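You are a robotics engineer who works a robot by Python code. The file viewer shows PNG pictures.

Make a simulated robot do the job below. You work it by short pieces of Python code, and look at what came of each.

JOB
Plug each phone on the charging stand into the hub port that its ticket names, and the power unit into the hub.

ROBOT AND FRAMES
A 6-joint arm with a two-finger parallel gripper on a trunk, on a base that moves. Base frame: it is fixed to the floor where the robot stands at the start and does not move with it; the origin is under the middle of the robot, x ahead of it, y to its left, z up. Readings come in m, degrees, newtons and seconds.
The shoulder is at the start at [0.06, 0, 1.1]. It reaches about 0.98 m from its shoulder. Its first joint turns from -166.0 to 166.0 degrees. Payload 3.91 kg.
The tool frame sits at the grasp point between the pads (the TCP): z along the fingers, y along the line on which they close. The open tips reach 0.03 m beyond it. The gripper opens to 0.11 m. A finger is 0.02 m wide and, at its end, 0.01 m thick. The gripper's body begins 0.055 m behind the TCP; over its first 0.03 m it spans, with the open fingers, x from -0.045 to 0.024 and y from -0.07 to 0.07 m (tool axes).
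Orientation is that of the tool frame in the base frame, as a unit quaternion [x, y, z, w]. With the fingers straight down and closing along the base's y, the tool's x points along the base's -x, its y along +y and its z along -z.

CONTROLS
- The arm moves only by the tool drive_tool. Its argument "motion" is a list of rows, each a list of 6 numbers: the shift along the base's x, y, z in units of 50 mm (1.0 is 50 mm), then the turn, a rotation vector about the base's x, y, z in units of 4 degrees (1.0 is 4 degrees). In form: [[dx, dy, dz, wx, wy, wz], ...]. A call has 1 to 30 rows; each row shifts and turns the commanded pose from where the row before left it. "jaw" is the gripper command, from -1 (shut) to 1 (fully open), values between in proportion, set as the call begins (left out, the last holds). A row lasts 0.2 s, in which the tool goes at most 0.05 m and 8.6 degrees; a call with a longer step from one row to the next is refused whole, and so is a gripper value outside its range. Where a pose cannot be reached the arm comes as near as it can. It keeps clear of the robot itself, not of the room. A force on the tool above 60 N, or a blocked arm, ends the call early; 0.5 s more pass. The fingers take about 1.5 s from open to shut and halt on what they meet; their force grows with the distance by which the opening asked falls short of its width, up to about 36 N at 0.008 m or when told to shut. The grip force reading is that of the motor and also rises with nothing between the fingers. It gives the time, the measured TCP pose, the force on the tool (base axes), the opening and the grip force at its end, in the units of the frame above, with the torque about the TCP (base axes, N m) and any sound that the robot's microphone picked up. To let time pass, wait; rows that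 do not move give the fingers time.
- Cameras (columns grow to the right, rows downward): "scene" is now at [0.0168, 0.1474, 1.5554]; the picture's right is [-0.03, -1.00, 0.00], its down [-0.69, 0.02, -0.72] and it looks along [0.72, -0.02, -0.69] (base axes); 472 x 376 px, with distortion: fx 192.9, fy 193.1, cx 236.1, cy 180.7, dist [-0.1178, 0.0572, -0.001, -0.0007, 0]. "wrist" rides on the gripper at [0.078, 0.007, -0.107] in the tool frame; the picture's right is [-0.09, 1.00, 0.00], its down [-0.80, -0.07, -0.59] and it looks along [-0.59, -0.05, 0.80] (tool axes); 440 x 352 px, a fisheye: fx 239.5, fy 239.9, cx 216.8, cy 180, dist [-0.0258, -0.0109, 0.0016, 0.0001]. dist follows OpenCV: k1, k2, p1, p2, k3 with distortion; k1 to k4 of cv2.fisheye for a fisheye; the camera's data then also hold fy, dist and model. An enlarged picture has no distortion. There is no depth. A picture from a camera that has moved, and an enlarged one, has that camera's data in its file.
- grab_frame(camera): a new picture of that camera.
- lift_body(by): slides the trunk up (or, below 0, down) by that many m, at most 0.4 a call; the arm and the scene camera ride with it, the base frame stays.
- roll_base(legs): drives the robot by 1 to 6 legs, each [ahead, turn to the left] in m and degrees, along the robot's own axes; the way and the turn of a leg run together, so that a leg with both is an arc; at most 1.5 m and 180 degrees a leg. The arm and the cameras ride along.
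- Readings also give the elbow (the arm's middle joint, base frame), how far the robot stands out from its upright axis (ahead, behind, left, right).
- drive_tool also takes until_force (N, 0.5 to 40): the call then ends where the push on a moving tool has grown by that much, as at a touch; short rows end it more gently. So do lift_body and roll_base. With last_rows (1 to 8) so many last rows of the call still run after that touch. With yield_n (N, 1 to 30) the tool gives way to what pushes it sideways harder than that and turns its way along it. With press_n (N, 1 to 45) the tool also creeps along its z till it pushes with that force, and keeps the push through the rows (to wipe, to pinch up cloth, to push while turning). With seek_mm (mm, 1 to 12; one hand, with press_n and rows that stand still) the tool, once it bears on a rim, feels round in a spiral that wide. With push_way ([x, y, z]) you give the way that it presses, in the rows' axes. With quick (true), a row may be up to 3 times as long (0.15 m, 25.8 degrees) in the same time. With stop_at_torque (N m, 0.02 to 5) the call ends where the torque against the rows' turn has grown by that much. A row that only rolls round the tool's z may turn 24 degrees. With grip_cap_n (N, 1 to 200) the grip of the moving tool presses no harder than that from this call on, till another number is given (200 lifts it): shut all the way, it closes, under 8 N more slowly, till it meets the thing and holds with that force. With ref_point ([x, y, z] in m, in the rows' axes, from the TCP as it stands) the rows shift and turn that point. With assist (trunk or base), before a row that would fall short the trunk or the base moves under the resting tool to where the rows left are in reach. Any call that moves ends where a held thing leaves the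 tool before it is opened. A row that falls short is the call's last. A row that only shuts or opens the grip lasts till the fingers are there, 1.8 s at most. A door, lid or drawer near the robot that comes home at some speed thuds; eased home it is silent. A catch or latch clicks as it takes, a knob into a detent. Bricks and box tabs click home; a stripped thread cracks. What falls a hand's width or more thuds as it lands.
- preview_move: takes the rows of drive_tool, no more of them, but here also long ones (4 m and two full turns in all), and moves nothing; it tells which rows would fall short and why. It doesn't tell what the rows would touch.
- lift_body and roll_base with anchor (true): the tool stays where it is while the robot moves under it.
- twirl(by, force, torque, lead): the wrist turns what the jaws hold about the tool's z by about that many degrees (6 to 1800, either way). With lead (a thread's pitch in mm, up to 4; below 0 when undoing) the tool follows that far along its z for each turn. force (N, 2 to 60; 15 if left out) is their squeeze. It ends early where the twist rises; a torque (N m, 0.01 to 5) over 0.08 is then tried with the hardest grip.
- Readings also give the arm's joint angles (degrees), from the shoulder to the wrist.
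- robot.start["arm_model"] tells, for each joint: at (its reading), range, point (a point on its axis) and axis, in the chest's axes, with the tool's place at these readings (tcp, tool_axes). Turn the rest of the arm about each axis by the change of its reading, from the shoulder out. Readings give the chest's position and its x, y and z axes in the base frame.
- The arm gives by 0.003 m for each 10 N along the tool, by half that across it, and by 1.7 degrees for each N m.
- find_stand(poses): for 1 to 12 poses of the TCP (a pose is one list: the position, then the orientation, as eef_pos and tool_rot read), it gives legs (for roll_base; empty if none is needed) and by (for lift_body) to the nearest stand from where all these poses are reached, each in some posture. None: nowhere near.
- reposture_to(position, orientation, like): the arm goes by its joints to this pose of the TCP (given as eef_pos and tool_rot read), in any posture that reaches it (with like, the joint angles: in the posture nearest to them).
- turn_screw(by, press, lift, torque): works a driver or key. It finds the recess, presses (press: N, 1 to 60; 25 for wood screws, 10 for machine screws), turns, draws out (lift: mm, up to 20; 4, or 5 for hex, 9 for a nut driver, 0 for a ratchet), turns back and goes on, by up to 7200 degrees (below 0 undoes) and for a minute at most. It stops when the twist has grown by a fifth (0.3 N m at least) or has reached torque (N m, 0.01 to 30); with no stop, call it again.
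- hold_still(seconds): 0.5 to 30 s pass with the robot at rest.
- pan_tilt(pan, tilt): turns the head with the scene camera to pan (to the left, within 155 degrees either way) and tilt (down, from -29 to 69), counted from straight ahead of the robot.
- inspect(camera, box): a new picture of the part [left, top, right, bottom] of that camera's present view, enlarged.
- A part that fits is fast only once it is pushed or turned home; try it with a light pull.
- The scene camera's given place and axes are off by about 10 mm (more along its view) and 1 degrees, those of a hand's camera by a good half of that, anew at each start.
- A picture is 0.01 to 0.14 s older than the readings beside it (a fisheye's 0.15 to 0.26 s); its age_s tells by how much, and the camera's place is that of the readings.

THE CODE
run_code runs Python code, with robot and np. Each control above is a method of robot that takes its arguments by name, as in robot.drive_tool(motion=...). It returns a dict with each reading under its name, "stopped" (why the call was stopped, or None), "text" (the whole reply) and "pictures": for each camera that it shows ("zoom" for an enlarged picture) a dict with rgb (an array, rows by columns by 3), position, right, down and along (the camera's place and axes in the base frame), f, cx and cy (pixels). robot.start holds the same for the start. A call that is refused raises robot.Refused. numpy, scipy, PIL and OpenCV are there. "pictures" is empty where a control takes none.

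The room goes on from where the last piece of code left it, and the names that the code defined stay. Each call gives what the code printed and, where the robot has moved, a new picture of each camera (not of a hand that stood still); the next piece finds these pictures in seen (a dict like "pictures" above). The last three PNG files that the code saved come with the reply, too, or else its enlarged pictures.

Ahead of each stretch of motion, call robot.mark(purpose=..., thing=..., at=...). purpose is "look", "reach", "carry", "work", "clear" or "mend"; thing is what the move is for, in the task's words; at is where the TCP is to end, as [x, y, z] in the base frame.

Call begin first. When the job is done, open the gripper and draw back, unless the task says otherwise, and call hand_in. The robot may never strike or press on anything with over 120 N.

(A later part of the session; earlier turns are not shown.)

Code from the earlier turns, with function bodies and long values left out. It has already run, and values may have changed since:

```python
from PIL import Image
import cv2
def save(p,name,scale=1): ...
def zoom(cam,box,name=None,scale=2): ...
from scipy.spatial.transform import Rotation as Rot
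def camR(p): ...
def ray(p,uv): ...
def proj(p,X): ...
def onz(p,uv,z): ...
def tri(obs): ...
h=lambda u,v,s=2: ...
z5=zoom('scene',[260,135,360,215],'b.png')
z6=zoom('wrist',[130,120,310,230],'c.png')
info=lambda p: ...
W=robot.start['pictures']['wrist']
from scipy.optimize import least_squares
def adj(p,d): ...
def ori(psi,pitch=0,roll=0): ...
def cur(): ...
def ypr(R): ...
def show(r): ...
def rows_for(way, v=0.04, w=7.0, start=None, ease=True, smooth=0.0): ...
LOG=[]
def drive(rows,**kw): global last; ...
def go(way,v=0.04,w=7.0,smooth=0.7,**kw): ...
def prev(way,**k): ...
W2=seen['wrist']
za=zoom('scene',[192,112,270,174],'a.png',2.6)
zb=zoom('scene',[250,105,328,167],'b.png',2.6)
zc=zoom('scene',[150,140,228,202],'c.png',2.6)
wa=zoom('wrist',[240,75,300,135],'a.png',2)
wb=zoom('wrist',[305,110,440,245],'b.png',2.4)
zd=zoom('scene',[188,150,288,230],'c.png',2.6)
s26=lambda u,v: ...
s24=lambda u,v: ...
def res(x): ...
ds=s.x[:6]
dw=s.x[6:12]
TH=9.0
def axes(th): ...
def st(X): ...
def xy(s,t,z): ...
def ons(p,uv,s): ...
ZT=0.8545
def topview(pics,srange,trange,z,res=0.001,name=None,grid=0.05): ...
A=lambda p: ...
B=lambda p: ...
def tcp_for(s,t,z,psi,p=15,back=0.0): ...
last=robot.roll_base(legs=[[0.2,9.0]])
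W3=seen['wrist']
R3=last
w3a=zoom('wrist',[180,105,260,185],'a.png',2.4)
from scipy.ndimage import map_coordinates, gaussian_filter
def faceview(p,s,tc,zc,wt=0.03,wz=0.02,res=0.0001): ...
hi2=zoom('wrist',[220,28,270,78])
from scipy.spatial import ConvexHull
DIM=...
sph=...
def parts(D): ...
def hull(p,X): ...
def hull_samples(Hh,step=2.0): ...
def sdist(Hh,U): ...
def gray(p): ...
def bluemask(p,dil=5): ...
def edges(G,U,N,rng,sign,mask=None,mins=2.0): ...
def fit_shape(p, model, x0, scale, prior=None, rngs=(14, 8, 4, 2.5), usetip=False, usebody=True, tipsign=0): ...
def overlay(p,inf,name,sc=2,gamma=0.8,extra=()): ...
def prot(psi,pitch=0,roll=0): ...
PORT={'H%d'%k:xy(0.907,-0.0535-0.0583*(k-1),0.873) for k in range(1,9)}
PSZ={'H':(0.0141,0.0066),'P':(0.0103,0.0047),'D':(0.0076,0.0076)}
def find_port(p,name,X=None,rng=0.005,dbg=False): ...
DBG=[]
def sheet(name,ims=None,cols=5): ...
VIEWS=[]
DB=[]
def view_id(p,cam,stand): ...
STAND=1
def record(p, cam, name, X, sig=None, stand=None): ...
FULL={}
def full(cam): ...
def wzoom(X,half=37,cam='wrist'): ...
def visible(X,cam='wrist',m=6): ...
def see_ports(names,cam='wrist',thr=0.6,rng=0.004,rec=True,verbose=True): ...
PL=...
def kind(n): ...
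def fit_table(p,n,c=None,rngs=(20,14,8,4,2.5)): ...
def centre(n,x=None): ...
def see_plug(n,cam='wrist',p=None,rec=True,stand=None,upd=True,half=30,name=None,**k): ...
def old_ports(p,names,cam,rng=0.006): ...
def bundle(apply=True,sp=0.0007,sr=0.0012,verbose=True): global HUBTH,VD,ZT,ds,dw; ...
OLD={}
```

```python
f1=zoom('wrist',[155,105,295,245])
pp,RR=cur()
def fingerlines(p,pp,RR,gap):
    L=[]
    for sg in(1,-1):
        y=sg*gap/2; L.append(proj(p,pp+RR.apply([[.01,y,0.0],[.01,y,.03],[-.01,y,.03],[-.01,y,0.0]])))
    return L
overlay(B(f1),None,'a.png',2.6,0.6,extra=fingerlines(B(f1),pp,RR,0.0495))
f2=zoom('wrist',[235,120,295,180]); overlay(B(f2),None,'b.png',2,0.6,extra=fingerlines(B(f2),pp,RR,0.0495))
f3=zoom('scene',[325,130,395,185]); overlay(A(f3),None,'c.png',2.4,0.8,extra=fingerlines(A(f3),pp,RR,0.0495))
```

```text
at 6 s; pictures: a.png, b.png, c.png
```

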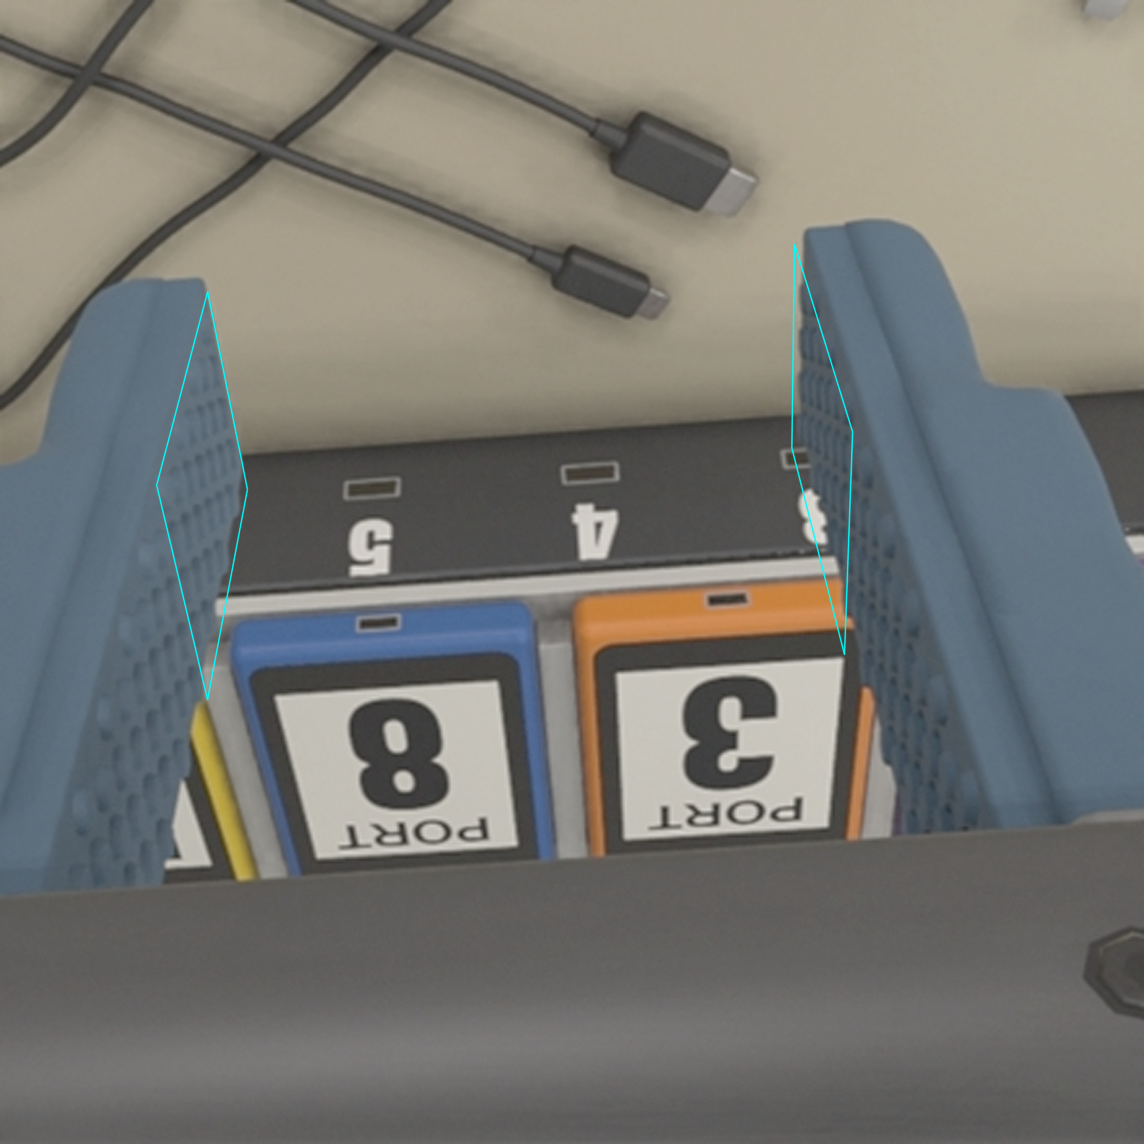

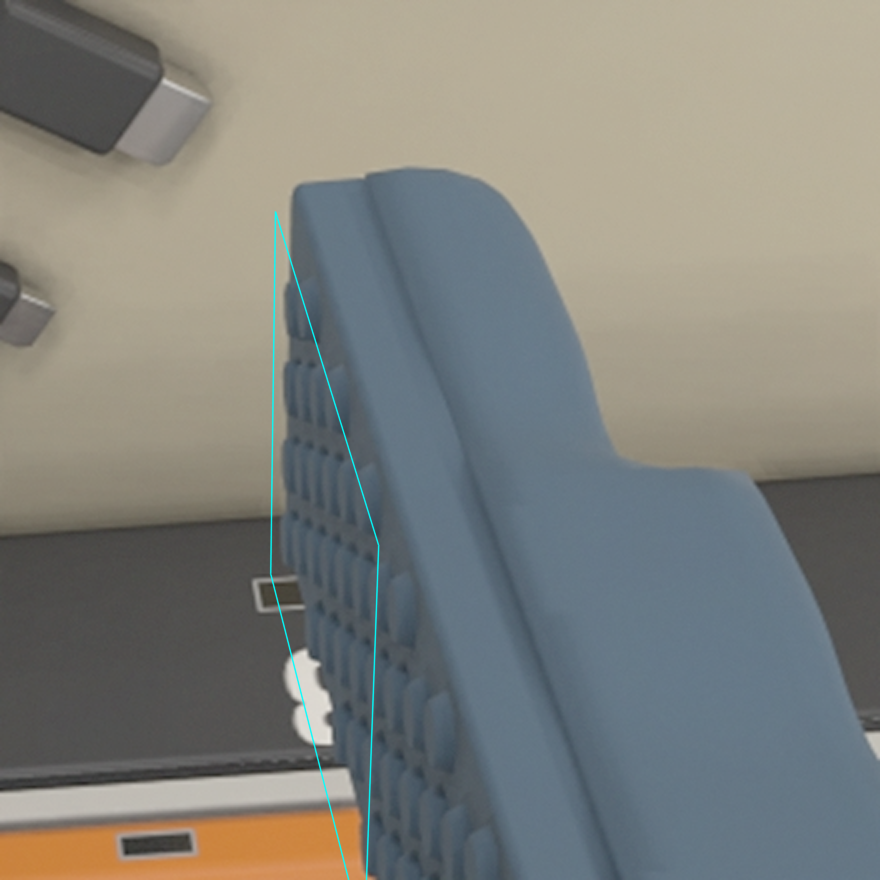

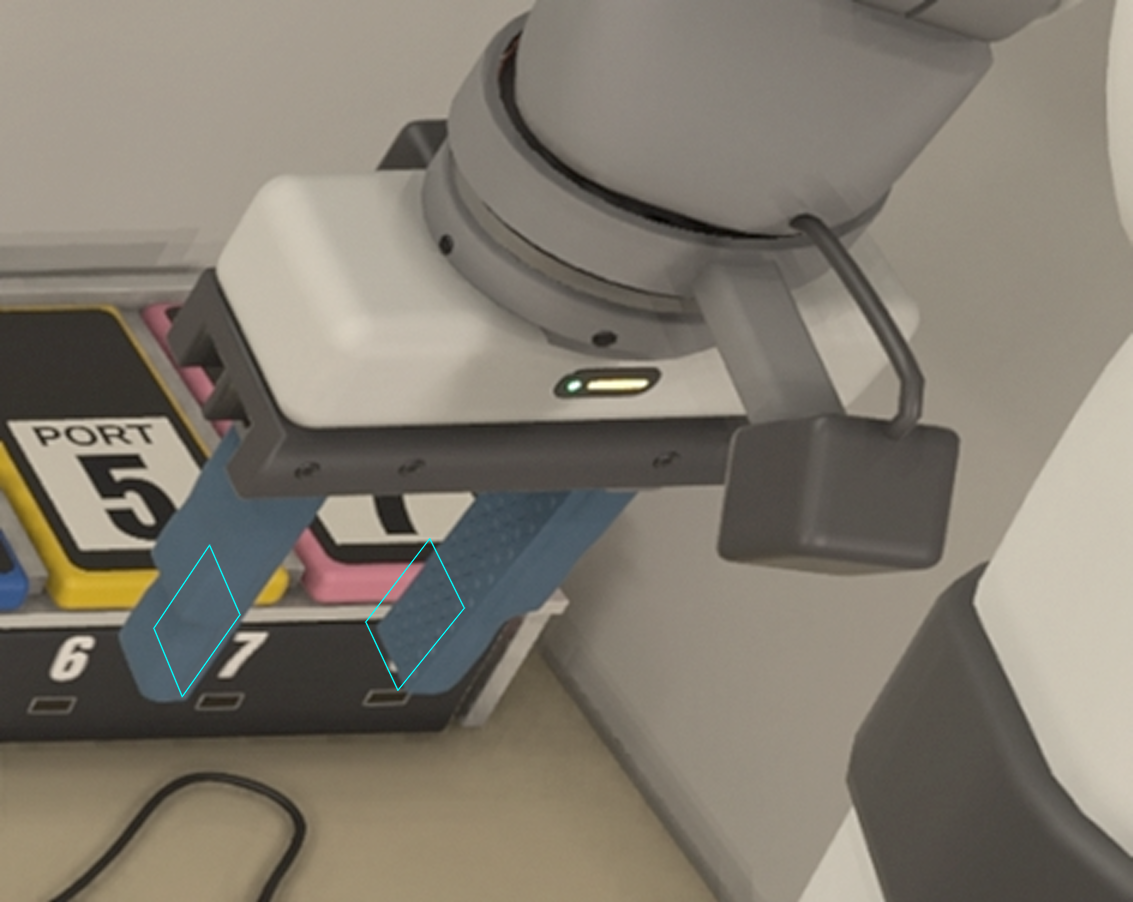

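```python
def tool_cam(p,r):
    RR=Rot.from_quat(r['tool_rot']); return RR.inv().apply(p['position']-np.array(r['eef_pos'])), RR.inv().as_matrix()@camR(p)
print(tool_cam(W,robot.start),tool_cam(W2,LOG[0]),tool_cam(W3,R3),sep='\n')
TC_o,TC_R=tool_cam(W,robot.start)
TC_o=np.mean([tool_cam(a,b)[0] for a,b in((W,robot.start),(W2,LOG[0]),(W3,R3))],0)
TC_R=Rot.from_matrix([tool_cam(a,b)[1] for a,b in((W,robot.start),(W2,LOG[0]),(W3,R3))]).mean().as_matrix()
def camdir(p,uv): c=np.array([(uv[0]-p['cx'])/p['f'],(uv[1]-p['cy'])/p['f'],1]); return c/np.linalg.norm(c)
FOBS=[(1,-1,0.0495,camdir(f1,h(205,279,2.6)),0.0015),(1,1,0.0495,camdir(f2,h(293,184,2)),0.001),(-1,-1,0.0495,camdir(f1,h(241,478,2.6)),0.004),(-1,1,0.0495,camdir(f2,h(286,558,2)),0.004),
      (1,-1,0.11,camdir(z6,h(38,283)),0.002),(1,1,0.11,camdir(z6,h(822,215)),0.002),(-1,-1,0.11,camdir(z6,h(73,392)),0.004),(-1,1,0.11,camdir(z6,h(805,340)),0.004)]
def finger_res(d,fp):
    o=TC_o+TC_R@d[:3];R=TC_R@Rot.from_rotvec(d[3:]).as_matrix(); r=[]
    for sx,sy,g,c,sig in FOBS:
        m=(np.array([sx*fp[0],sy*(g/2+fp[1]),0.03+fp[2]])-o)@R; m/=np.linalg.norm(m); r+=list((m-c)[:2]/sig)
    return r+[(fp[0]-0.01)/0.0005,(fp[1]-0.0003)/0.0004,fp[2]/0.0006]
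import inspect as _i
def bundle(apply=True,sp=0.0007,sr=0.0012,verbose=True):
    global ds,dw,ZT,HUBTH,VD
    pn=sorted({d[1] for d in DB if d[1] not in PORT}); stands=sorted({v['stand'] for v in VIEWS}-{1})
    idx={};x0=[]
    def add(k,v): idx[k]=slice(len(x0),len(x0)+len(v)); x0.extend(v)
    add('ds',ds);add('dw',dw);add('ZT',[ZT]);add('hub',[0.905,0.003,-0.0535,0.875,0.0583]);add('dc',[0.0185,0.124,0,0,0])
    add('ph',[0.1495,0.0866,0.9245,0]);add('pd',[0]*16);add('fp',[0.01,0.0003,0])
    for k in stands: add(('st',k),[0,0,0])
    for i in range(len(VIEWS)): add(i,[0]*6)
    for n in pn: add(n,list(PL[n][:2]) if n in PL else list(OLD[n][:2]))
    def points(x):
        s0,th,t0,z0,pi=x[idx['hub']]; f=lambda d,t,z:xy(s0+d-np.tan(th)*(t+0.2),t,z); P={}
        for k in range(8): P['H%d'%(k+1)]=f(0,t0-pi*k,z0)
        a=x[idx['dc']];P['DCI']=f(0,a[0],z0+a[3]);P['DCO']=f(a[2],a[1],z0+a[4])
        b=x[idx['ph']];pd=x[idx['pd']]
        for k in range(8): P['P%d'%(k+1)]=f(b[3]+pd[k],b[0]-b[1]*k+pd[8+k],b[2])
        for n in pn: P[n]=xy(*x[idx[n]],x[idx['ZT']][0]+DIM[kind(n)]['T']/2)
        return P
    VI=np.array([d[0] for d in DB]);CC=np.array([d[2] for d in DB]);SG=np.array([d[3] for d in DB]);UU=np.cross(CC,[0,1,0]);UU/=np.linalg.norm(UU,axis=1)[:,None];VV=np.cross(CC,UU)
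    VO=np.array([v['position'] for v in VIEWS]);VR=np.array([v['R'] for v in VIEWS]);isw=np.array([v['cam']=='wrist' for v in VIEWS]);nv=len(VIEWS)
    def res(x):
        P=points(x); d=np.where(isw[:,None],x[idx['dw']],x[idx['ds']]); e=x[idx[0].start:idx[nv-1].stop].reshape(-1,6)
        o=VO+np.einsum('nij,nj->ni',VR,d[:,:3])+e[:,:3]; R=Rot.from_rotvec(e[:,3:]).as_matrix()@VR@Rot.from_rotvec(d[:,3:]).as_matrix()
        for k in stands:
            b=x[idx[('st',k)]]; Q=Rot.from_rotvec([0,0,b[2]]).as_matrix(); m=np.array([v['stand']==k for v in VIEWS]); o[m]=o[m]@Q.T+[b[0],b[1],0]; R[m]=Q@R[m]
        m=np.einsum('ni,nij->nj',np.array([P[q[1]] for q in DB])-o[VI],R[VI]); m/=np.linalg.norm(m,axis=1)[:,None]
        r=[np.c_[(m*UU).sum(1)/SG,(m*VV).sum(1)/SG].ravel(),x[idx['ds']]/[.01,.01,.015,.02,.02,.02],x[idx['dw']]/[.005,.005,.008,.009,.009,.009],(e/([sp]*3+[sr]*3)).ravel()]
        for k in stands: r.append(x[idx[('st',k)]]/[.003,.003,.004])
        r+=[x[idx['pd']]/0.0005,x[idx['dc']][2:]/[0.001,0.0005,0.0005],[x[idx['ph']][3]/0.005],finger_res(x[idx['dw']],x[idx['fp']])]
        return np.concatenate(r)
    s=least_squares(res,np.array(x0,float),x_scale=1e-3,loss='soft_l1',f_scale=2.0,max_nfev=30); x=s.x
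    sd=np.sqrt(np.diag(np.linalg.inv(s.jac.T@s.jac))); r=s.fun[:2*len(DB)].reshape(-1,2)
    if verbose:
        print('rms',np.sqrt((r**2).mean()),[(DB[k][0],DB[k][1],r[k].round(1)) for k in np.where(np.abs(r).max(1)>2.8)[0]])
        for k in ['ds','dw','ZT','hub','dc','ph','pd','fp']+[('st',k) for k in stands]: print(k,(x[idx[k]]*1000).round(2),'+-',(sd[idx[k]]*1000).round(2) if k!='pd' else '')
        for i,v in list(enumerate(VIEWS))[-8:]: print(i,v['cam'],sum(d[0]==i for d in DB),(x[idx[i]]*1000).round(2))
        if verbose>1: print(s.fun[-19:].round(1))
    if apply:
        ds=x[idx['ds']].copy();dw=x[idx['dw']].copy();ZT=float(x[idx['ZT']][0]);HUBTH=np.degrees(x[idx['hub']][1]); P=points(x)
        for n in PORT: PORT[n]=P[n]
        for n in pn:
            if n in PL: PL[n]=(*x[idx[n]],PL[n][2])
        VD=[x[idx[i]].copy() for i in range(len(VIEWS))]
bundle(verbose=2)
PITCH=12.0
BACK={'A':0.0145,'C':0.014,'Y':0.0145}
def grasp_pose(n,gap=0.0007,pitch=None):
    pitch=PITCH if pitch is None else pitch
    s,t,psi=PL[n]; D=DIM[kind(n)]; R=ori(TH+psi,pitch); f=prot(TH+psi).apply([1,0,0])
    F=xy(s,t,ZT+gap+0.01*np.sin(np.radians(pitch)))+f*(D['L']/2-BACK[kind(n)])
    return F-R.apply([0,0,0.03]),R
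jaw=lambda g:2*g/0.11-1
gp,gR=grasp_pose('K2A'); hov=gp+[0,0,0.03]-prot(TH+PL['K2A'][2]).apply([0.008,0,0]); print(gp,hov)
prev([(hov,gR)])
```

```text
(array([ 0.077 ,  0.0057, -0.1071]), array([[-0.0889, -0.8012, -0.5919],
       [ 0.996 , -0.0726, -0.0513],
       [-0.0019, -0.5941,  0.8044]]))
(array([ 0.0781,  0.0069, -0.1083]), array([[-0.0871, -0.8007, -0.5927],
       [ 0.9962, -0.0704, -0.0513],
       [-0.0006, -0.5949,  0.8038]]))
(array([ 0.0778,  0.0062, -0.1065]), array([[-0.0881, -0.8011, -0.592 ],
       [ 0.9962, -0.07  , -0.0534],
       [ 0.0015, -0.5945,  0.8041]]))
rms 0.3283508429582441 []
ds [ -1.91   9.13  -9.46 -32.21 -19.89   6.14] +- [2.35 2.75 2.41 3.45 2.67 2.17]
dw [ -1.87   1.72  -1.77 -10.79   8.83   3.2 ] +- [0.32 0.68 1.24 3.33 2.03 1.92]
ZT [856.65] +- [1.78]
hub [903.9    1.97 -55.43 875.78  58.33] +- [1.71 2.77 1.14 2.   0.2 ]
dc [ 15.96 120.47   0.     0.1   -0.09] +- [1.29 1.55 0.39 0.24 0.35]
ph [146.61  86.45 925.06   0.05] +- [1.62 0.3  1.93 0.46]
pd [-0.04 -0.06 -0.01 -0.05  0.01  0.06  0.06  0.02 -0.06 -0.02  0.04  0.09  0.   -0.01 -0.01 -0.03] +- 
fp [ 9.9   0.4  -0.02] +- [0.21 0.25 0.6 ]
('st', 0) [-1.57  0.74  0.01] +- [1.08 1.39 1.44]
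0 wrist 18 [ 0.32 -0.36 -0.39 -0.03  0.02 -0.16]
1 scene 27 [-0.24  0.32 -0.05  0.54  0.51  0.38]
2 scene 25 [ 0.1  -0.34  0.01 -0.52 -0.17 -0.34]
3 wrist 8 [-0.47  0.45  0.09  0.39  0.4   0.22]
4 wrist 2 [ 0.23 -0.05  0.31 -0.29 -0.62  0.21]
5 scene 2 [ 0.04 -0.    0.03 -0.03 -0.15 -0.01]
[-0.1 -0.4 -0.  -0.   0.5 -0.3  0.1 -0.9 -0.3 -0.3  0.   0.9  0.5  1.2 -0.2  0.2 -0.2  0.3 -0. ]
[ 0.8395 -0.0835  0.8888] [ 0.8364 -0.0909  0.9188]
every row is in reach
at 6 s; pictures: scene, wrist
```

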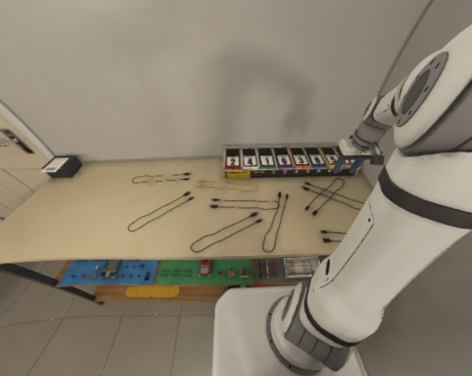

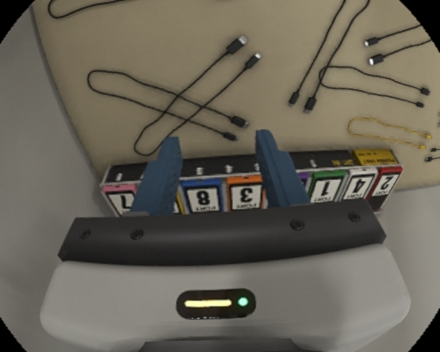

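```python
am=robot.start['arm_model']; TA=np.array(am['tool_axes']).T
TC_o=TA.T@(W['position']-(np.array(am['tcp'])+[0,0,1.1])); U,_,Vt=np.linalg.svd(TA.T@camR(W)); TC_R=U@Vt; print(TC_o)
def cpose(p=None):
    p=p or full('wrist'); U,_,Vt=np.linalg.svd(camR(p)); R=(U@Vt)@TC_R.T
    return np.array(p['position'])-R@TC_o,Rot.from_matrix(R)
for p,r in((W2,LOG[0]),(W3,R3)): a,b=cpose(p); print(a,r['eef_pos'],ypr(b))
bundle(verbose=False)
def cur(): return cpose()
gp,gR=grasp_pose('K2A'); hov=gp+[0,0,0.03]-prot(TH+PL['K2A'][2]).apply([0.008,0,0])
robot.mark(purpose='reach',thing='large plug of the lead for hub port 5',at=[float(v) for v in gp])
r=go([(hov,gR)],jaw=jaw(0.028))
a,b=cpose(); print('target',hov,ypr(gR),'cam-derived',a,ypr(b))
```

```text
[ 0.0781  0.0064 -0.1071]
[ 0.4714 -0.2206  1.1393] [0.4715, -0.2213, 1.138] [0.218  9.8142 0.0101]
[ 0.7    -0.1322  1.1396] [0.6995, -0.132, 1.1401] [ 9.4997  9.7909 -0.2007]
t 8.2 pos [ 0.8371 -0.0901  0.9192] ypr [67.44 12.01 -0.01] F [-1.0, -0.8, 0.8] T [-0.04, -0.02, 0.02] gap 0.0285 0.0 stop None
    {"joints allow a turn about the tool's z of": [260.0, -70.0]}
target [ 0.8369 -0.0908  0.919 ] [67.5578 12.      0.    ] cam-derived [ 0.8361 -0.0906  0.9188] [67.6194 11.9948 -0.0403]
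at 8 s; pictures: scene, wrist
```

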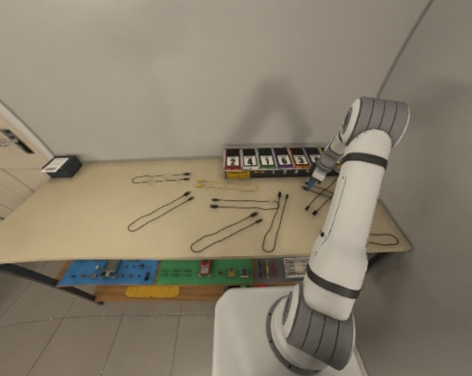

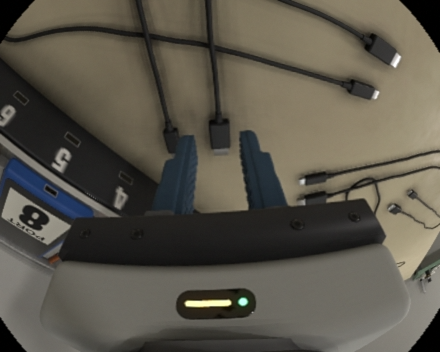

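```python
DBG.clear()
print(PL['K2A'])
see_plug('K2A',half=37,upd=False,name='b.png'); 
for n in ['K3A','K3C','K4C']: see_plug(n,upd=False,half=37)
see_ports(['H4','H5','H6','P6'])
sheet('a.png'); DBG.clear()
bundle(); print(PL['K2A'])
```

```text
(np.float64(0.8206166080217725), np.float64(-0.20714434652085673), np.float64(58.55780334343633))
K2A [ 0.8204 -0.2033 57.722 ] 206 0.33
K3A [  0.6735  -0.205  130.087 ] 66 0.21
K3C [  0.7019  -0.1782 138.0141] 108 0.25
K4C [  0.7734  -0.0998 -22.1713] 133 0.06
H4 [3.35 1.56] 0.93; H5 [2.85 1.75] 0.94; H6 [2.44 1.98] 0.95; P6 [2.91 2.09] 0.91; 
rms 0.3495923340668822 []
ds [ -0.62   9.03  -9.05 -30.72 -20.8    6.22] +- [2.17 2.46 2.28 2.51 2.54 1.99]
dw [ -1.99   2.15  -2.73 -12.45   9.62   3.93] +- [0.3  0.46 1.11 1.26 1.89 1.72]
ZT [859.91] +- [1.18]
hub [902.33   2.34 -55.19 879.54  58.04] +- [0.9  2.53 0.9  1.2  0.15]
dc [ 15.92 120.04   0.04   0.11  -0.09] +- [1.02 1.24 0.38 0.24 0.33]
ph [146.02  86.08 928.58   0.02] +- [1.3  0.24 1.16 0.34]
pd [ 0.01 -0.05 -0.01 -0.06 -0.03  0.05  0.06  0.02 -0.03 -0.01  0.01  0.09 -0.03  0.01 -0.01 -0.02] +- 
fp [ 9.99  0.59 -0.08] +- [0.21 0.23 0.6 ]
('st', 0) [-1.04  0.4   0.48] +- [1.01 1.38 1.39]
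0 wrist 18 [ 0.09  0.15 -0.02 -0.11 -0.11  0.86]
1 scene 27 [-0.34  0.31  0.03  0.45  0.47  0.46]
2 scene 25 [ 0.2  -0.34 -0.08 -0.38 -0.17 -0.37]
3 wrist 8 [-0.47  1.    0.12  0.51  0.44  0.59]
4 wrist 2 [ 0.16 -0.46  0.38 -0.9  -0.59 -0.14]
5 scene 2 [ 0.03 -0.02  0.03 -0.07 -0.13 -0.05]
6 wrist 8 [ 0.3  -0.51 -0.48  0.01  0.71 -1.05]
(np.float64(0.8191289230361376), np.float64(-0.2062434167423148), np.float64(58.55780334343633))
at 8 s; pictures: b.png, a.png
```

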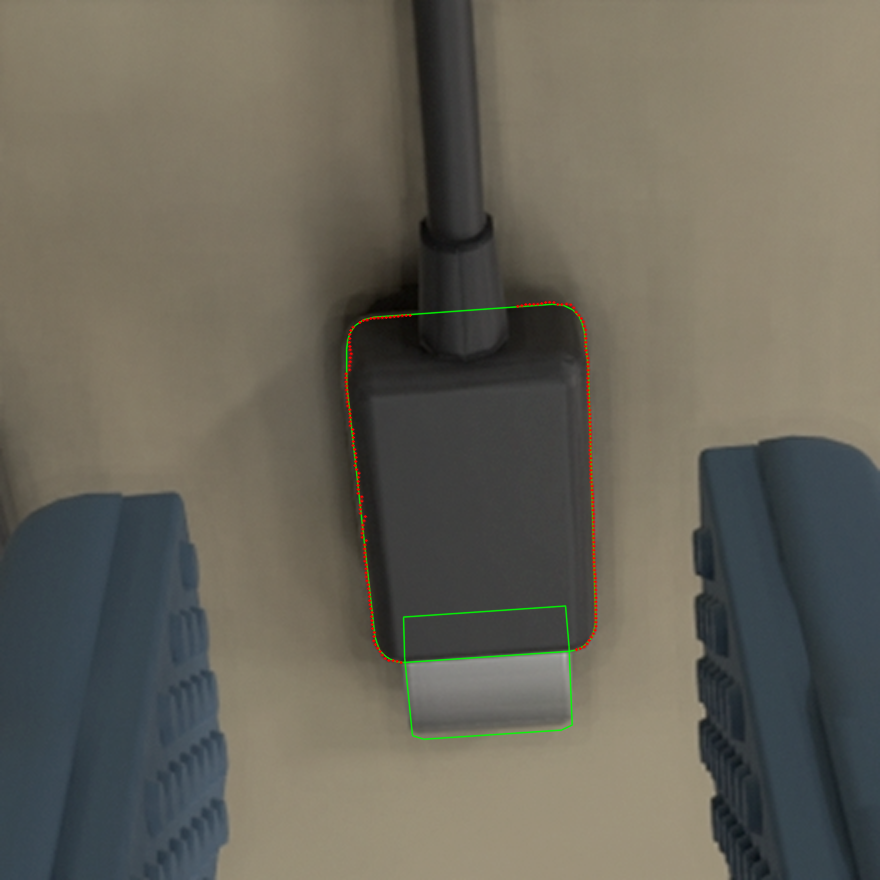

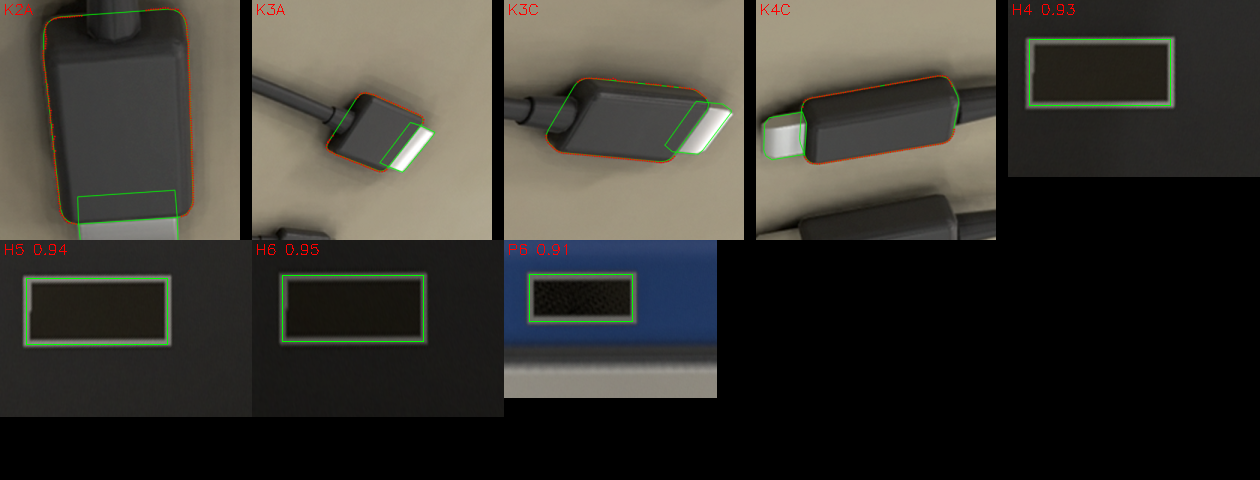

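```python
see_plug('K2A',half=37); DBG.clear()
gp,gR=grasp_pose('K2A',gap=0.0)
rows=rows_for([(gp+[0,0,0.002],gR)],v=0.006)
rows+= [[0,0,-0.0005/0.05,0,0,0]]*10
rows+=[[0,0,0.0008/0.05,0,0,0]]
print(len(rows))
r=drive(rows,until_force=2.5,last_rows=1); print(r['text'])
a,b=cpose(); print('touch target',gp,ypr(gR),'cam-derived',a,ypr(b))
```

```text
K2A [ 0.8193 -0.2052 57.8886] 185 0.6
17
t 11.9 pos [ 0.8394 -0.0838  0.892 ] ypr [67.38 12.    0.  ] F [-0.3, -0.7, -0.5] T [-0.02, 0.0, -0.02] gap 0.0285 0.0 stop None
    {"joints allow a turn about the tool's z of": [260.0, -70.0], 'a touch in row 14; it went on from row 17': ''}
time: 11.9
eef_pos: [0.8394, -0.0838, 0.892]
tool_rot: [-0.552, 0.828, 0.058, 0.087]
contact_force: [-0.3, -0.7, -0.5]
torque: [-0.02, 0.0, -0.02]
finger_gap: 0.0285
grip_force: 0.0
joint angles: [23.4, 45.9, 0.0, 94.0, 18.7, 39.9, -96.0]
elbow: [0.5612, -0.0573, 1.3521]
joints allow a turn about the tool's z of: [260.0, -70.0]
a touch in row 14; it went on from row 17
trunk travel left (down, up): [-0.525, 0.085]
robot x, y, heading: [0.2007, 0.0071, 9.1]
stands out: [0.67, 0.26, 0.263, 0.304]
chest position: [0.1999, 0.0103, 1.1004]
chest axes: [[0.987, 0.1607, -0.0002], [-0.1607, 0.987, 0.0], [0.0002, 0.0, 1.0]]
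head pan, tilt: [-1.6, 43.6]
touch target [ 0.8384 -0.0827  0.8913] [67.5578 12.      0.    ] cam-derived [ 0.8392 -0.0831  0.8926] [67.4154 11.9576  0.0125]
at 12 s; pictures: scene, wrist, 104_zoom.png
```

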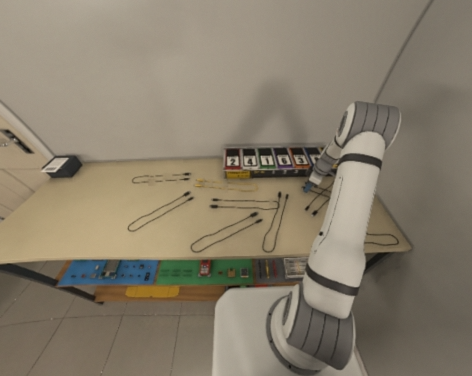

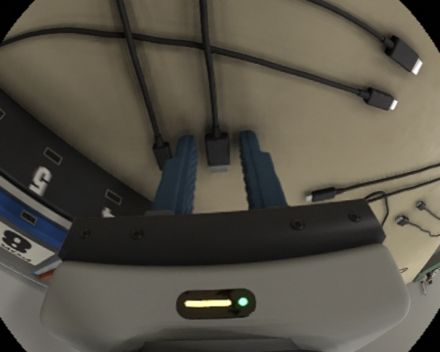

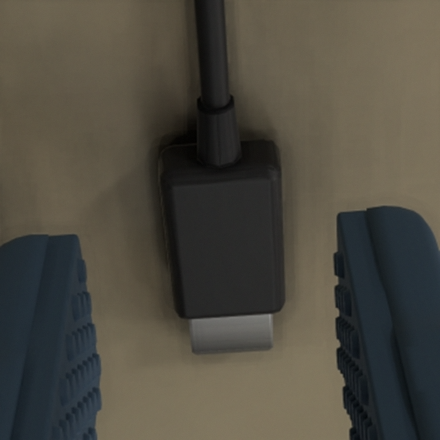

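```python
see_ports(['H4','H5','H6']); 
for n in ['K3A','K3C','K4C']: see_plug(n,upd=False,half=37)
DBG.clear()
pz=wzoom(centre('K2A'),30); D0=DIM['A']
def model(x):
    D=dict(D0,L=x[3],W=x[4],T=x[5],r=x[6],l=x[7],w=x[8]); R=prot(TH+x[2]); return xy(x[0],x[1],ZT+D['T']/2)+R.apply([D['L']/2,0,0]),R,D
x,inf=fit_shape(B(pz),model,[*PL['K2A'],D0['L'],D0['W'],D0['T'],D0['r'],D0['l'],D0['w']],[1e-3,1e-3,2]+[1e-3]*6,rngs=(14,8,4,2.5),usetip=True,prior=[1,1,100,1e-3,1e-3,1e-4,1e-3,1e-3,1e-3])
print(x[:3],x[3:]*1000,inf['n'],inf['med']); overlay(B(pz),inf,'a.png',2,0.6)
G0=dict(pose=cpose(),pic=pz)
robot.mark(purpose='reach',thing='large plug of the lead for hub port 5',at=[float(v) for v in last['eef_pos']])
r=drive([[0]*6],jaw=-1)
pz2=wzoom(centre('K2A'),30); overlay(B(pz2),dict(hulls=inf['hulls']),'b.png',2,0.6); a,b=cpose(); print(a,ypr(b))
```

```text
H4 [-0.88  1.5 ] 0.84; H5 [-0.28  1.42] 0.86; 
K3A [  0.6759  -0.2069 129.7904] 79 0.2
K3C [  0.7041  -0.1806 137.457 ] 107 0.17
K4C [  0.7749  -0.1035 -22.4261] 134 0.33
[ 0.8205 -0.2057 57.3095] [24.9719 16.84    8.0114  1.698   8.4638 13.067 ] 296 0.23
t 12.7 pos [ 0.8395 -0.0837  0.8919] ypr [67.38 12.    0.  ] F [-0.1, 0.0, 0.4] T [0.03, -0.01, 0.02] gap 0.015 36.3 stop None
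    {'mean force': [0.1, 0.16, 0.13], "joints allow a turn about the tool's z of": [260.0, -70.0]}
[ 0.8394 -0.0831  0.8925] [67.4152 11.9653  0.0137]
at 13 s; pictures: scene, wrist, a.png, b.png
```

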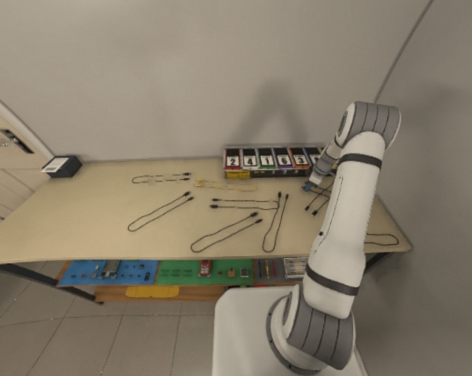

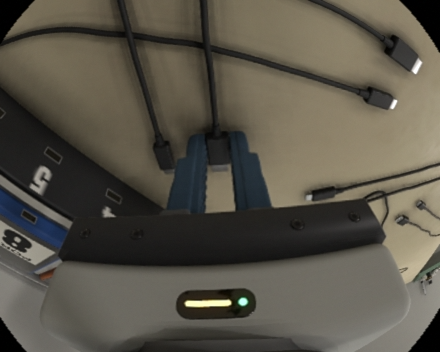

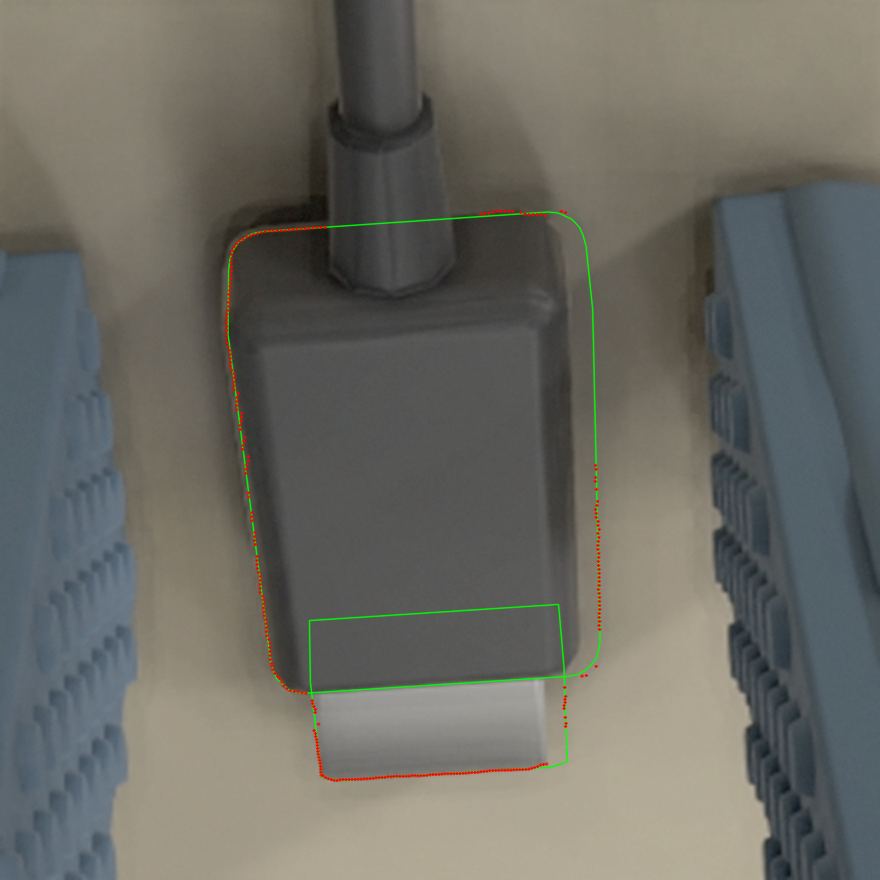

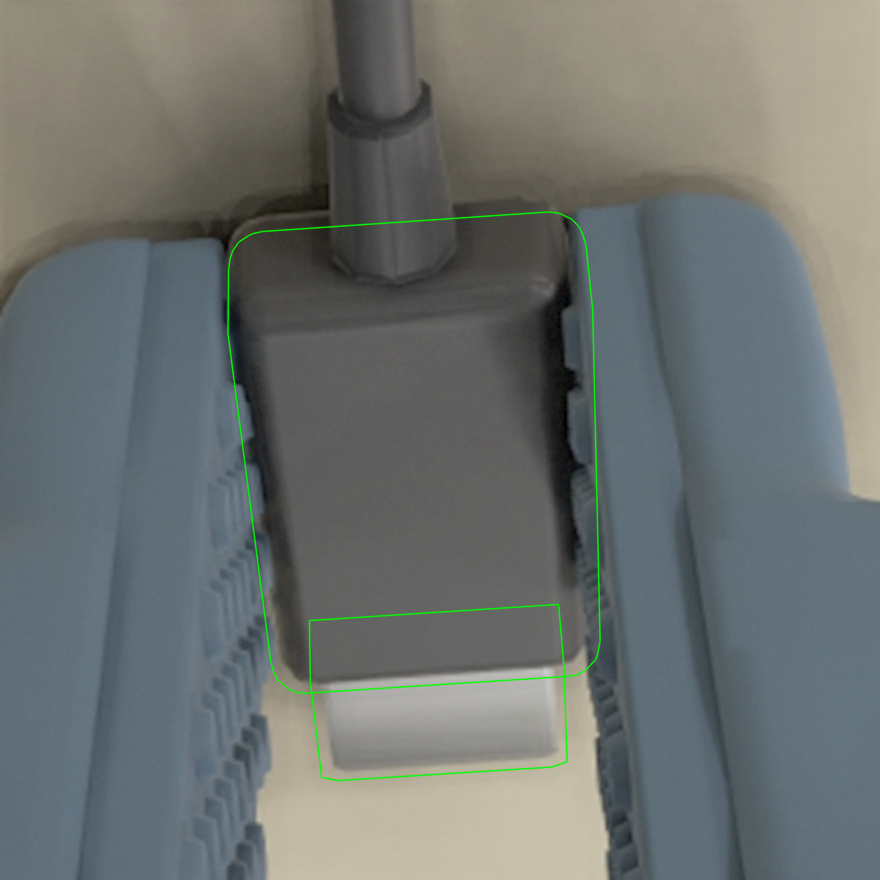

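```python
def refine(cam='wrist',p=None,sp=0.0008,sr=0.0012,verbose=True,names=None):
    # per-view pose correction from the sightings recorded for this view
    p=p or full(cam); i=view_id(p,cam,STAND); obs=[d for d in DB if d[0]==i and (d[1] in PORT or (names and d[1] in names))]
    q=adj(p,dw if cam=='wrist' else ds); o=q['position']; U,_,Vt=np.linalg.svd(camR(q)); R=U@Vt
    def f(e):
        Q=Rot.from_rotvec(e[3:]).as_matrix()@R; r=[]
        for _,n,c,sig in obs:
            m=((PORT[n] if n in PORT else centre(n))-o-e[:3])@Q; m/=np.linalg.norm(m); r+=list((m-c)[:2]/sig)
        return np.r_[r,e/([sp]*3+[sr]*3)]
    s=least_squares(f,np.zeros(6),x_scale=1e-3,loss='soft_l1',f_scale=2)
    if verbose: print('view fix',(s.x*1000).round(2),'res',s.fun[:-6].round(1))
    return s.x
def fix(q,e):
    q=dict(q); q['position']=q['position']+e[:3]; q['right'],q['down'],q['along']=(Rot.from_rotvec(e[3:]).as_matrix()@camR(q)).T; return q
bundle()
e=refine(p=pz,names=['K3A','K3C','K4C'])
q=fix(B(pz),e)
c0=st(onz(q,h(422,510),ZT+0.008)); print(c0)
x,inf=fit_shape(q,model,[c0[0],c0[1],57.5,0.025,0.0155,D0['T'],0.0018,0.0085,0.012],[1e-3,1e-3,2]+[1e-3]*6,rngs=(8,6,4,2.5),usetip=True,prior=[1,1,100,1e-3,1e-3,1e-4,1e-3,1e-3,1e-3])
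print(x[:3],x[3:]*1000,inf['n'],inf['med']); overlay(q,inf,'a.png',2,0.6)
```

```text
rms 0.3467296244341092 []
ds [ -0.78   9.16  -9.12 -30.24 -20.8    6.26] +- [2.15 2.44 2.21 2.47 2.52 1.97]
dw [ -2.     2.08  -2.69 -12.9    9.82   3.51] +- [0.3  0.45 1.07 1.07 1.86 1.69]
ZT [859.88] +- [1.06]
hub [902.96   2.15 -55.08 879.58  58.07] +- [0.8  2.49 0.83 1.07 0.14]
dc [ 16.06 120.22   0.04   0.12  -0.08] +- [0.94 1.14 0.38 0.23 0.33]
ph [146.22  86.12 928.66  -0.01] +- [1.2  0.23 1.05 0.33]
pd [-0.   -0.05 -0.01 -0.06 -0.02  0.05  0.06  0.03 -0.03 -0.01  0.01  0.09 -0.03 -0.   -0.01 -0.02] +- 
fp [ 9.99  0.59 -0.08] +- [0.21 0.22 0.6 ]
('st', 0) [-0.86  0.69  0.19] +- [0.96 1.38 1.37]
0 wrist 18 [ 0.34  0.29  0.09  0.09 -0.24  0.23]
1 scene 27 [-0.25  0.33  0.02  0.52  0.36  0.42]
2 scene 25 [ 0.13 -0.33 -0.07 -0.41 -0.08 -0.3 ]
3 wrist 8 [-0.37  0.98  0.19  0.59  0.32  0.41]
4 wrist 2 [ 0.16 -0.43  0.39 -0.82 -0.61 -0.14]
5 scene 2 [ 0.02 -0.04  0.03 -0.09 -0.1  -0.08]
6 wrist 8 [ 0.77 -0.39 -0.34 -0.28  0.69 -1.8 ]
7 wrist 5 [-0.83 -0.27 -0.32 -0.06 -0.12  1.67]
view fix [-0.86 -0.27 -0.32 -0.06 -0.22  1.59] res [-0.1 -0.   0.2  0.1 -0.1 -0.3 -0.   0.1  0.3 -0. ]
[ 0.8191 -0.2065  0.8679]
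[ 0.8198 -0.2063 57.5148] [25.0421 15.7373  8.0221  1.7989  8.3842 11.9678] 384 0.24
at 13 s; pictures: a.png
```

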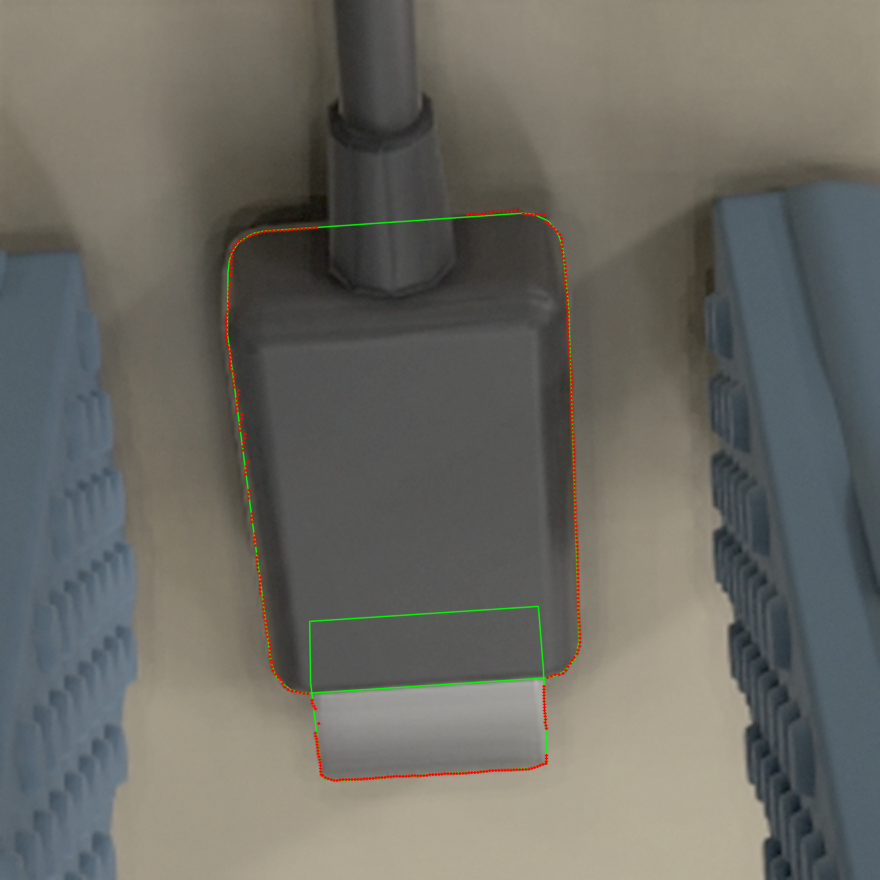

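```python
def sizefit(p,n,pit=False):
    q=fix(B(p),VD[view_id(p,'wrist',STAND)]); D0=DIM[kind(n)]
    def model(x):
        D=dict(D0,L=x[3],W=x[4],T=x[5],r=x[6],l=x[7],w=x[8]); R=prot(TH+x[2]); return xy(x[0],x[1],ZT+D0['T']/2)+R.apply([D['L']/2,0,0]),R,D
    x,inf=fit_shape(q,model,[*PL[n],D0['L']-.0004,D0['W']-.0002,D0['T'],D0['r'],D0['l'],D0['w']],[1e-3,1e-3,2]+[1e-3]*6,rngs=(6,4,2.5),usetip=True,prior=[1,1,100,1e-3,1e-3,3e-4,1e-3,1e-3,1e-3])
    print(n,x[:3],(x[3:]*1000).round(2),inf['n'],inf['med']); im=overlay(q,inf,None,2,0.6); u,v=(proj(q,centre(n))*2).astype(int); DBG.append(im[max(v-220,0):v+220,max(u-220,0):u+220])
DBG.clear()
sizefit(hi2,'K3A');sizefit(hi2,'K3C');sizefit(w3a,'K2A');sizefit(w3a,'K2C');sizefit(wa,'K1A');sizefit(wa,'K1C'); sheet('a.png',cols=3); DBG.clear()
```

```text
K3A [  0.6753  -0.2075 129.6672] [25.67 15.83  8.02  1.82  8.94 11.72] 221 0.1
K3C [  0.7033  -0.1811 137.0224] [23.6  11.71  7.03  1.73  6.61  7.14] 179 0.3
K2A [ 0.8198 -0.2064 58.1439] [25.62 15.85  8.    1.93  8.96 11.92] 124 0.08
K2C [ 0.8535 -0.2238 58.6569] [23.67 11.91  7.01  1.99  6.5   8.18] 94 0.08
K1A [ 0.5455 -0.2172 84.0249] [25.65 15.71  8.06  1.89  8.   11.61] 164 0.13
K1C [ 0.5833 -0.2204 83.6915] [23.72 11.81  7.04  1.95  6.29  7.59] 118 0.08
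at 13 s; pictures: a.png
```

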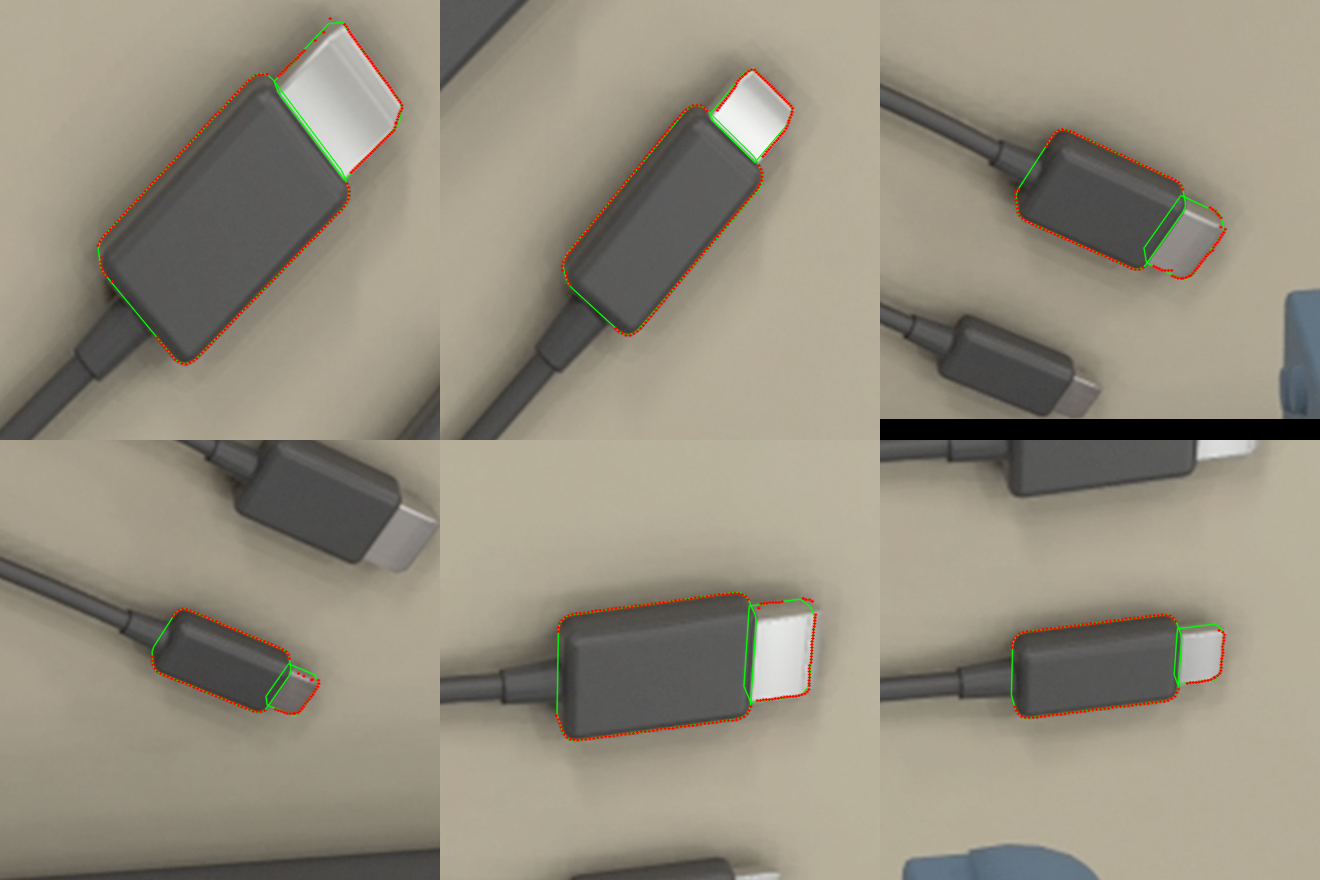

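```python
ER=0.00017
_parts=parts
def parts(D):
    if D.get('round'): return _parts(D)
    b,t,c=_parts(D); r=D['r']
    b=np.concatenate([np.array([x,y*(D['W']/2-r),z*(D['T']/2-r)])+(r-ER)*sph for x in(-r,-D['L']+r) for y in(1,-1) for z in(1,-1)])
    return b,t,c
DIM['A'].update(l=0.0085); DIM['C'].update(l=0.0063)
TIPL={'A':0.009,'C':0.0065,'Y':0.009}
def handpic(p,pitch=None):
    Q=ori(0,PITCH if pitch is None else pitch).as_matrix(); q=dict(p); q['position']=Q@TC_o; q['right'],q['down'],q['along']=(Q@TC_R).T; return adj(q,dw)
HELD={}
def held_zoom(x,half=30):
    F=full('wrist'); u,v=proj(handpic(F),np.array(x[:3])+[-0.007,0,0]); return zoom('wrist',[int(u-half),int(v-half),int(u+half),int(v+half)])
def fit_held(p,k,x0,zprior,name='h.png',rngs=(16,10,6,4,2.5),sz=0.0003,sp=1.0,**kw):
    D=DIM[k]; q=handpic(p)
    model=lambda x:(np.array(x[:3]),prot(*x[3:6]),D)
    x0=np.array(x0,float); x0[2]=zprior
    x,inf=fit_shape(q,model,x0,[1e-3]*3+[1]*3,prior=np.array([0.005,0.002,sz,1.0,sp,1.0])/3,rngs=rngs,usetip=True,**kw)
    print('held',(x[:3]*1000).round(2),x[3:].round(2),inf['n'],inf['med']); overlay(q,inf,name,2,0.6); return x
def nominal_held(k,gap=0.0007):
    p=np.radians(PITCH); return np.array([0.03*np.sin(p)+BACK[k],0,-(0.03*np.cos(p)+0.01*np.sin(p)+gap)+DIM[k]['T']/2,0,0,0])
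xn=nominal_held('A',0.0008); print(xn)
xb=fit_held(G0['pic'],'A',xn,xn[2],'a.png')
xh=fit_held(pz2,'A',xn,xn[2],'b.png')
```

```text
[ 0.0207  0.     -0.0282  0.      0.      0.    ]
held [ 21.07  -0.6  -28.12] [-1.03 -1.87 -0.  ] 380 0.28
held [ 23.82  -0.36 -31.63] [-0.02  0.72  0.05] 259 0.33
at 13 s; pictures: a.png, b.png
```

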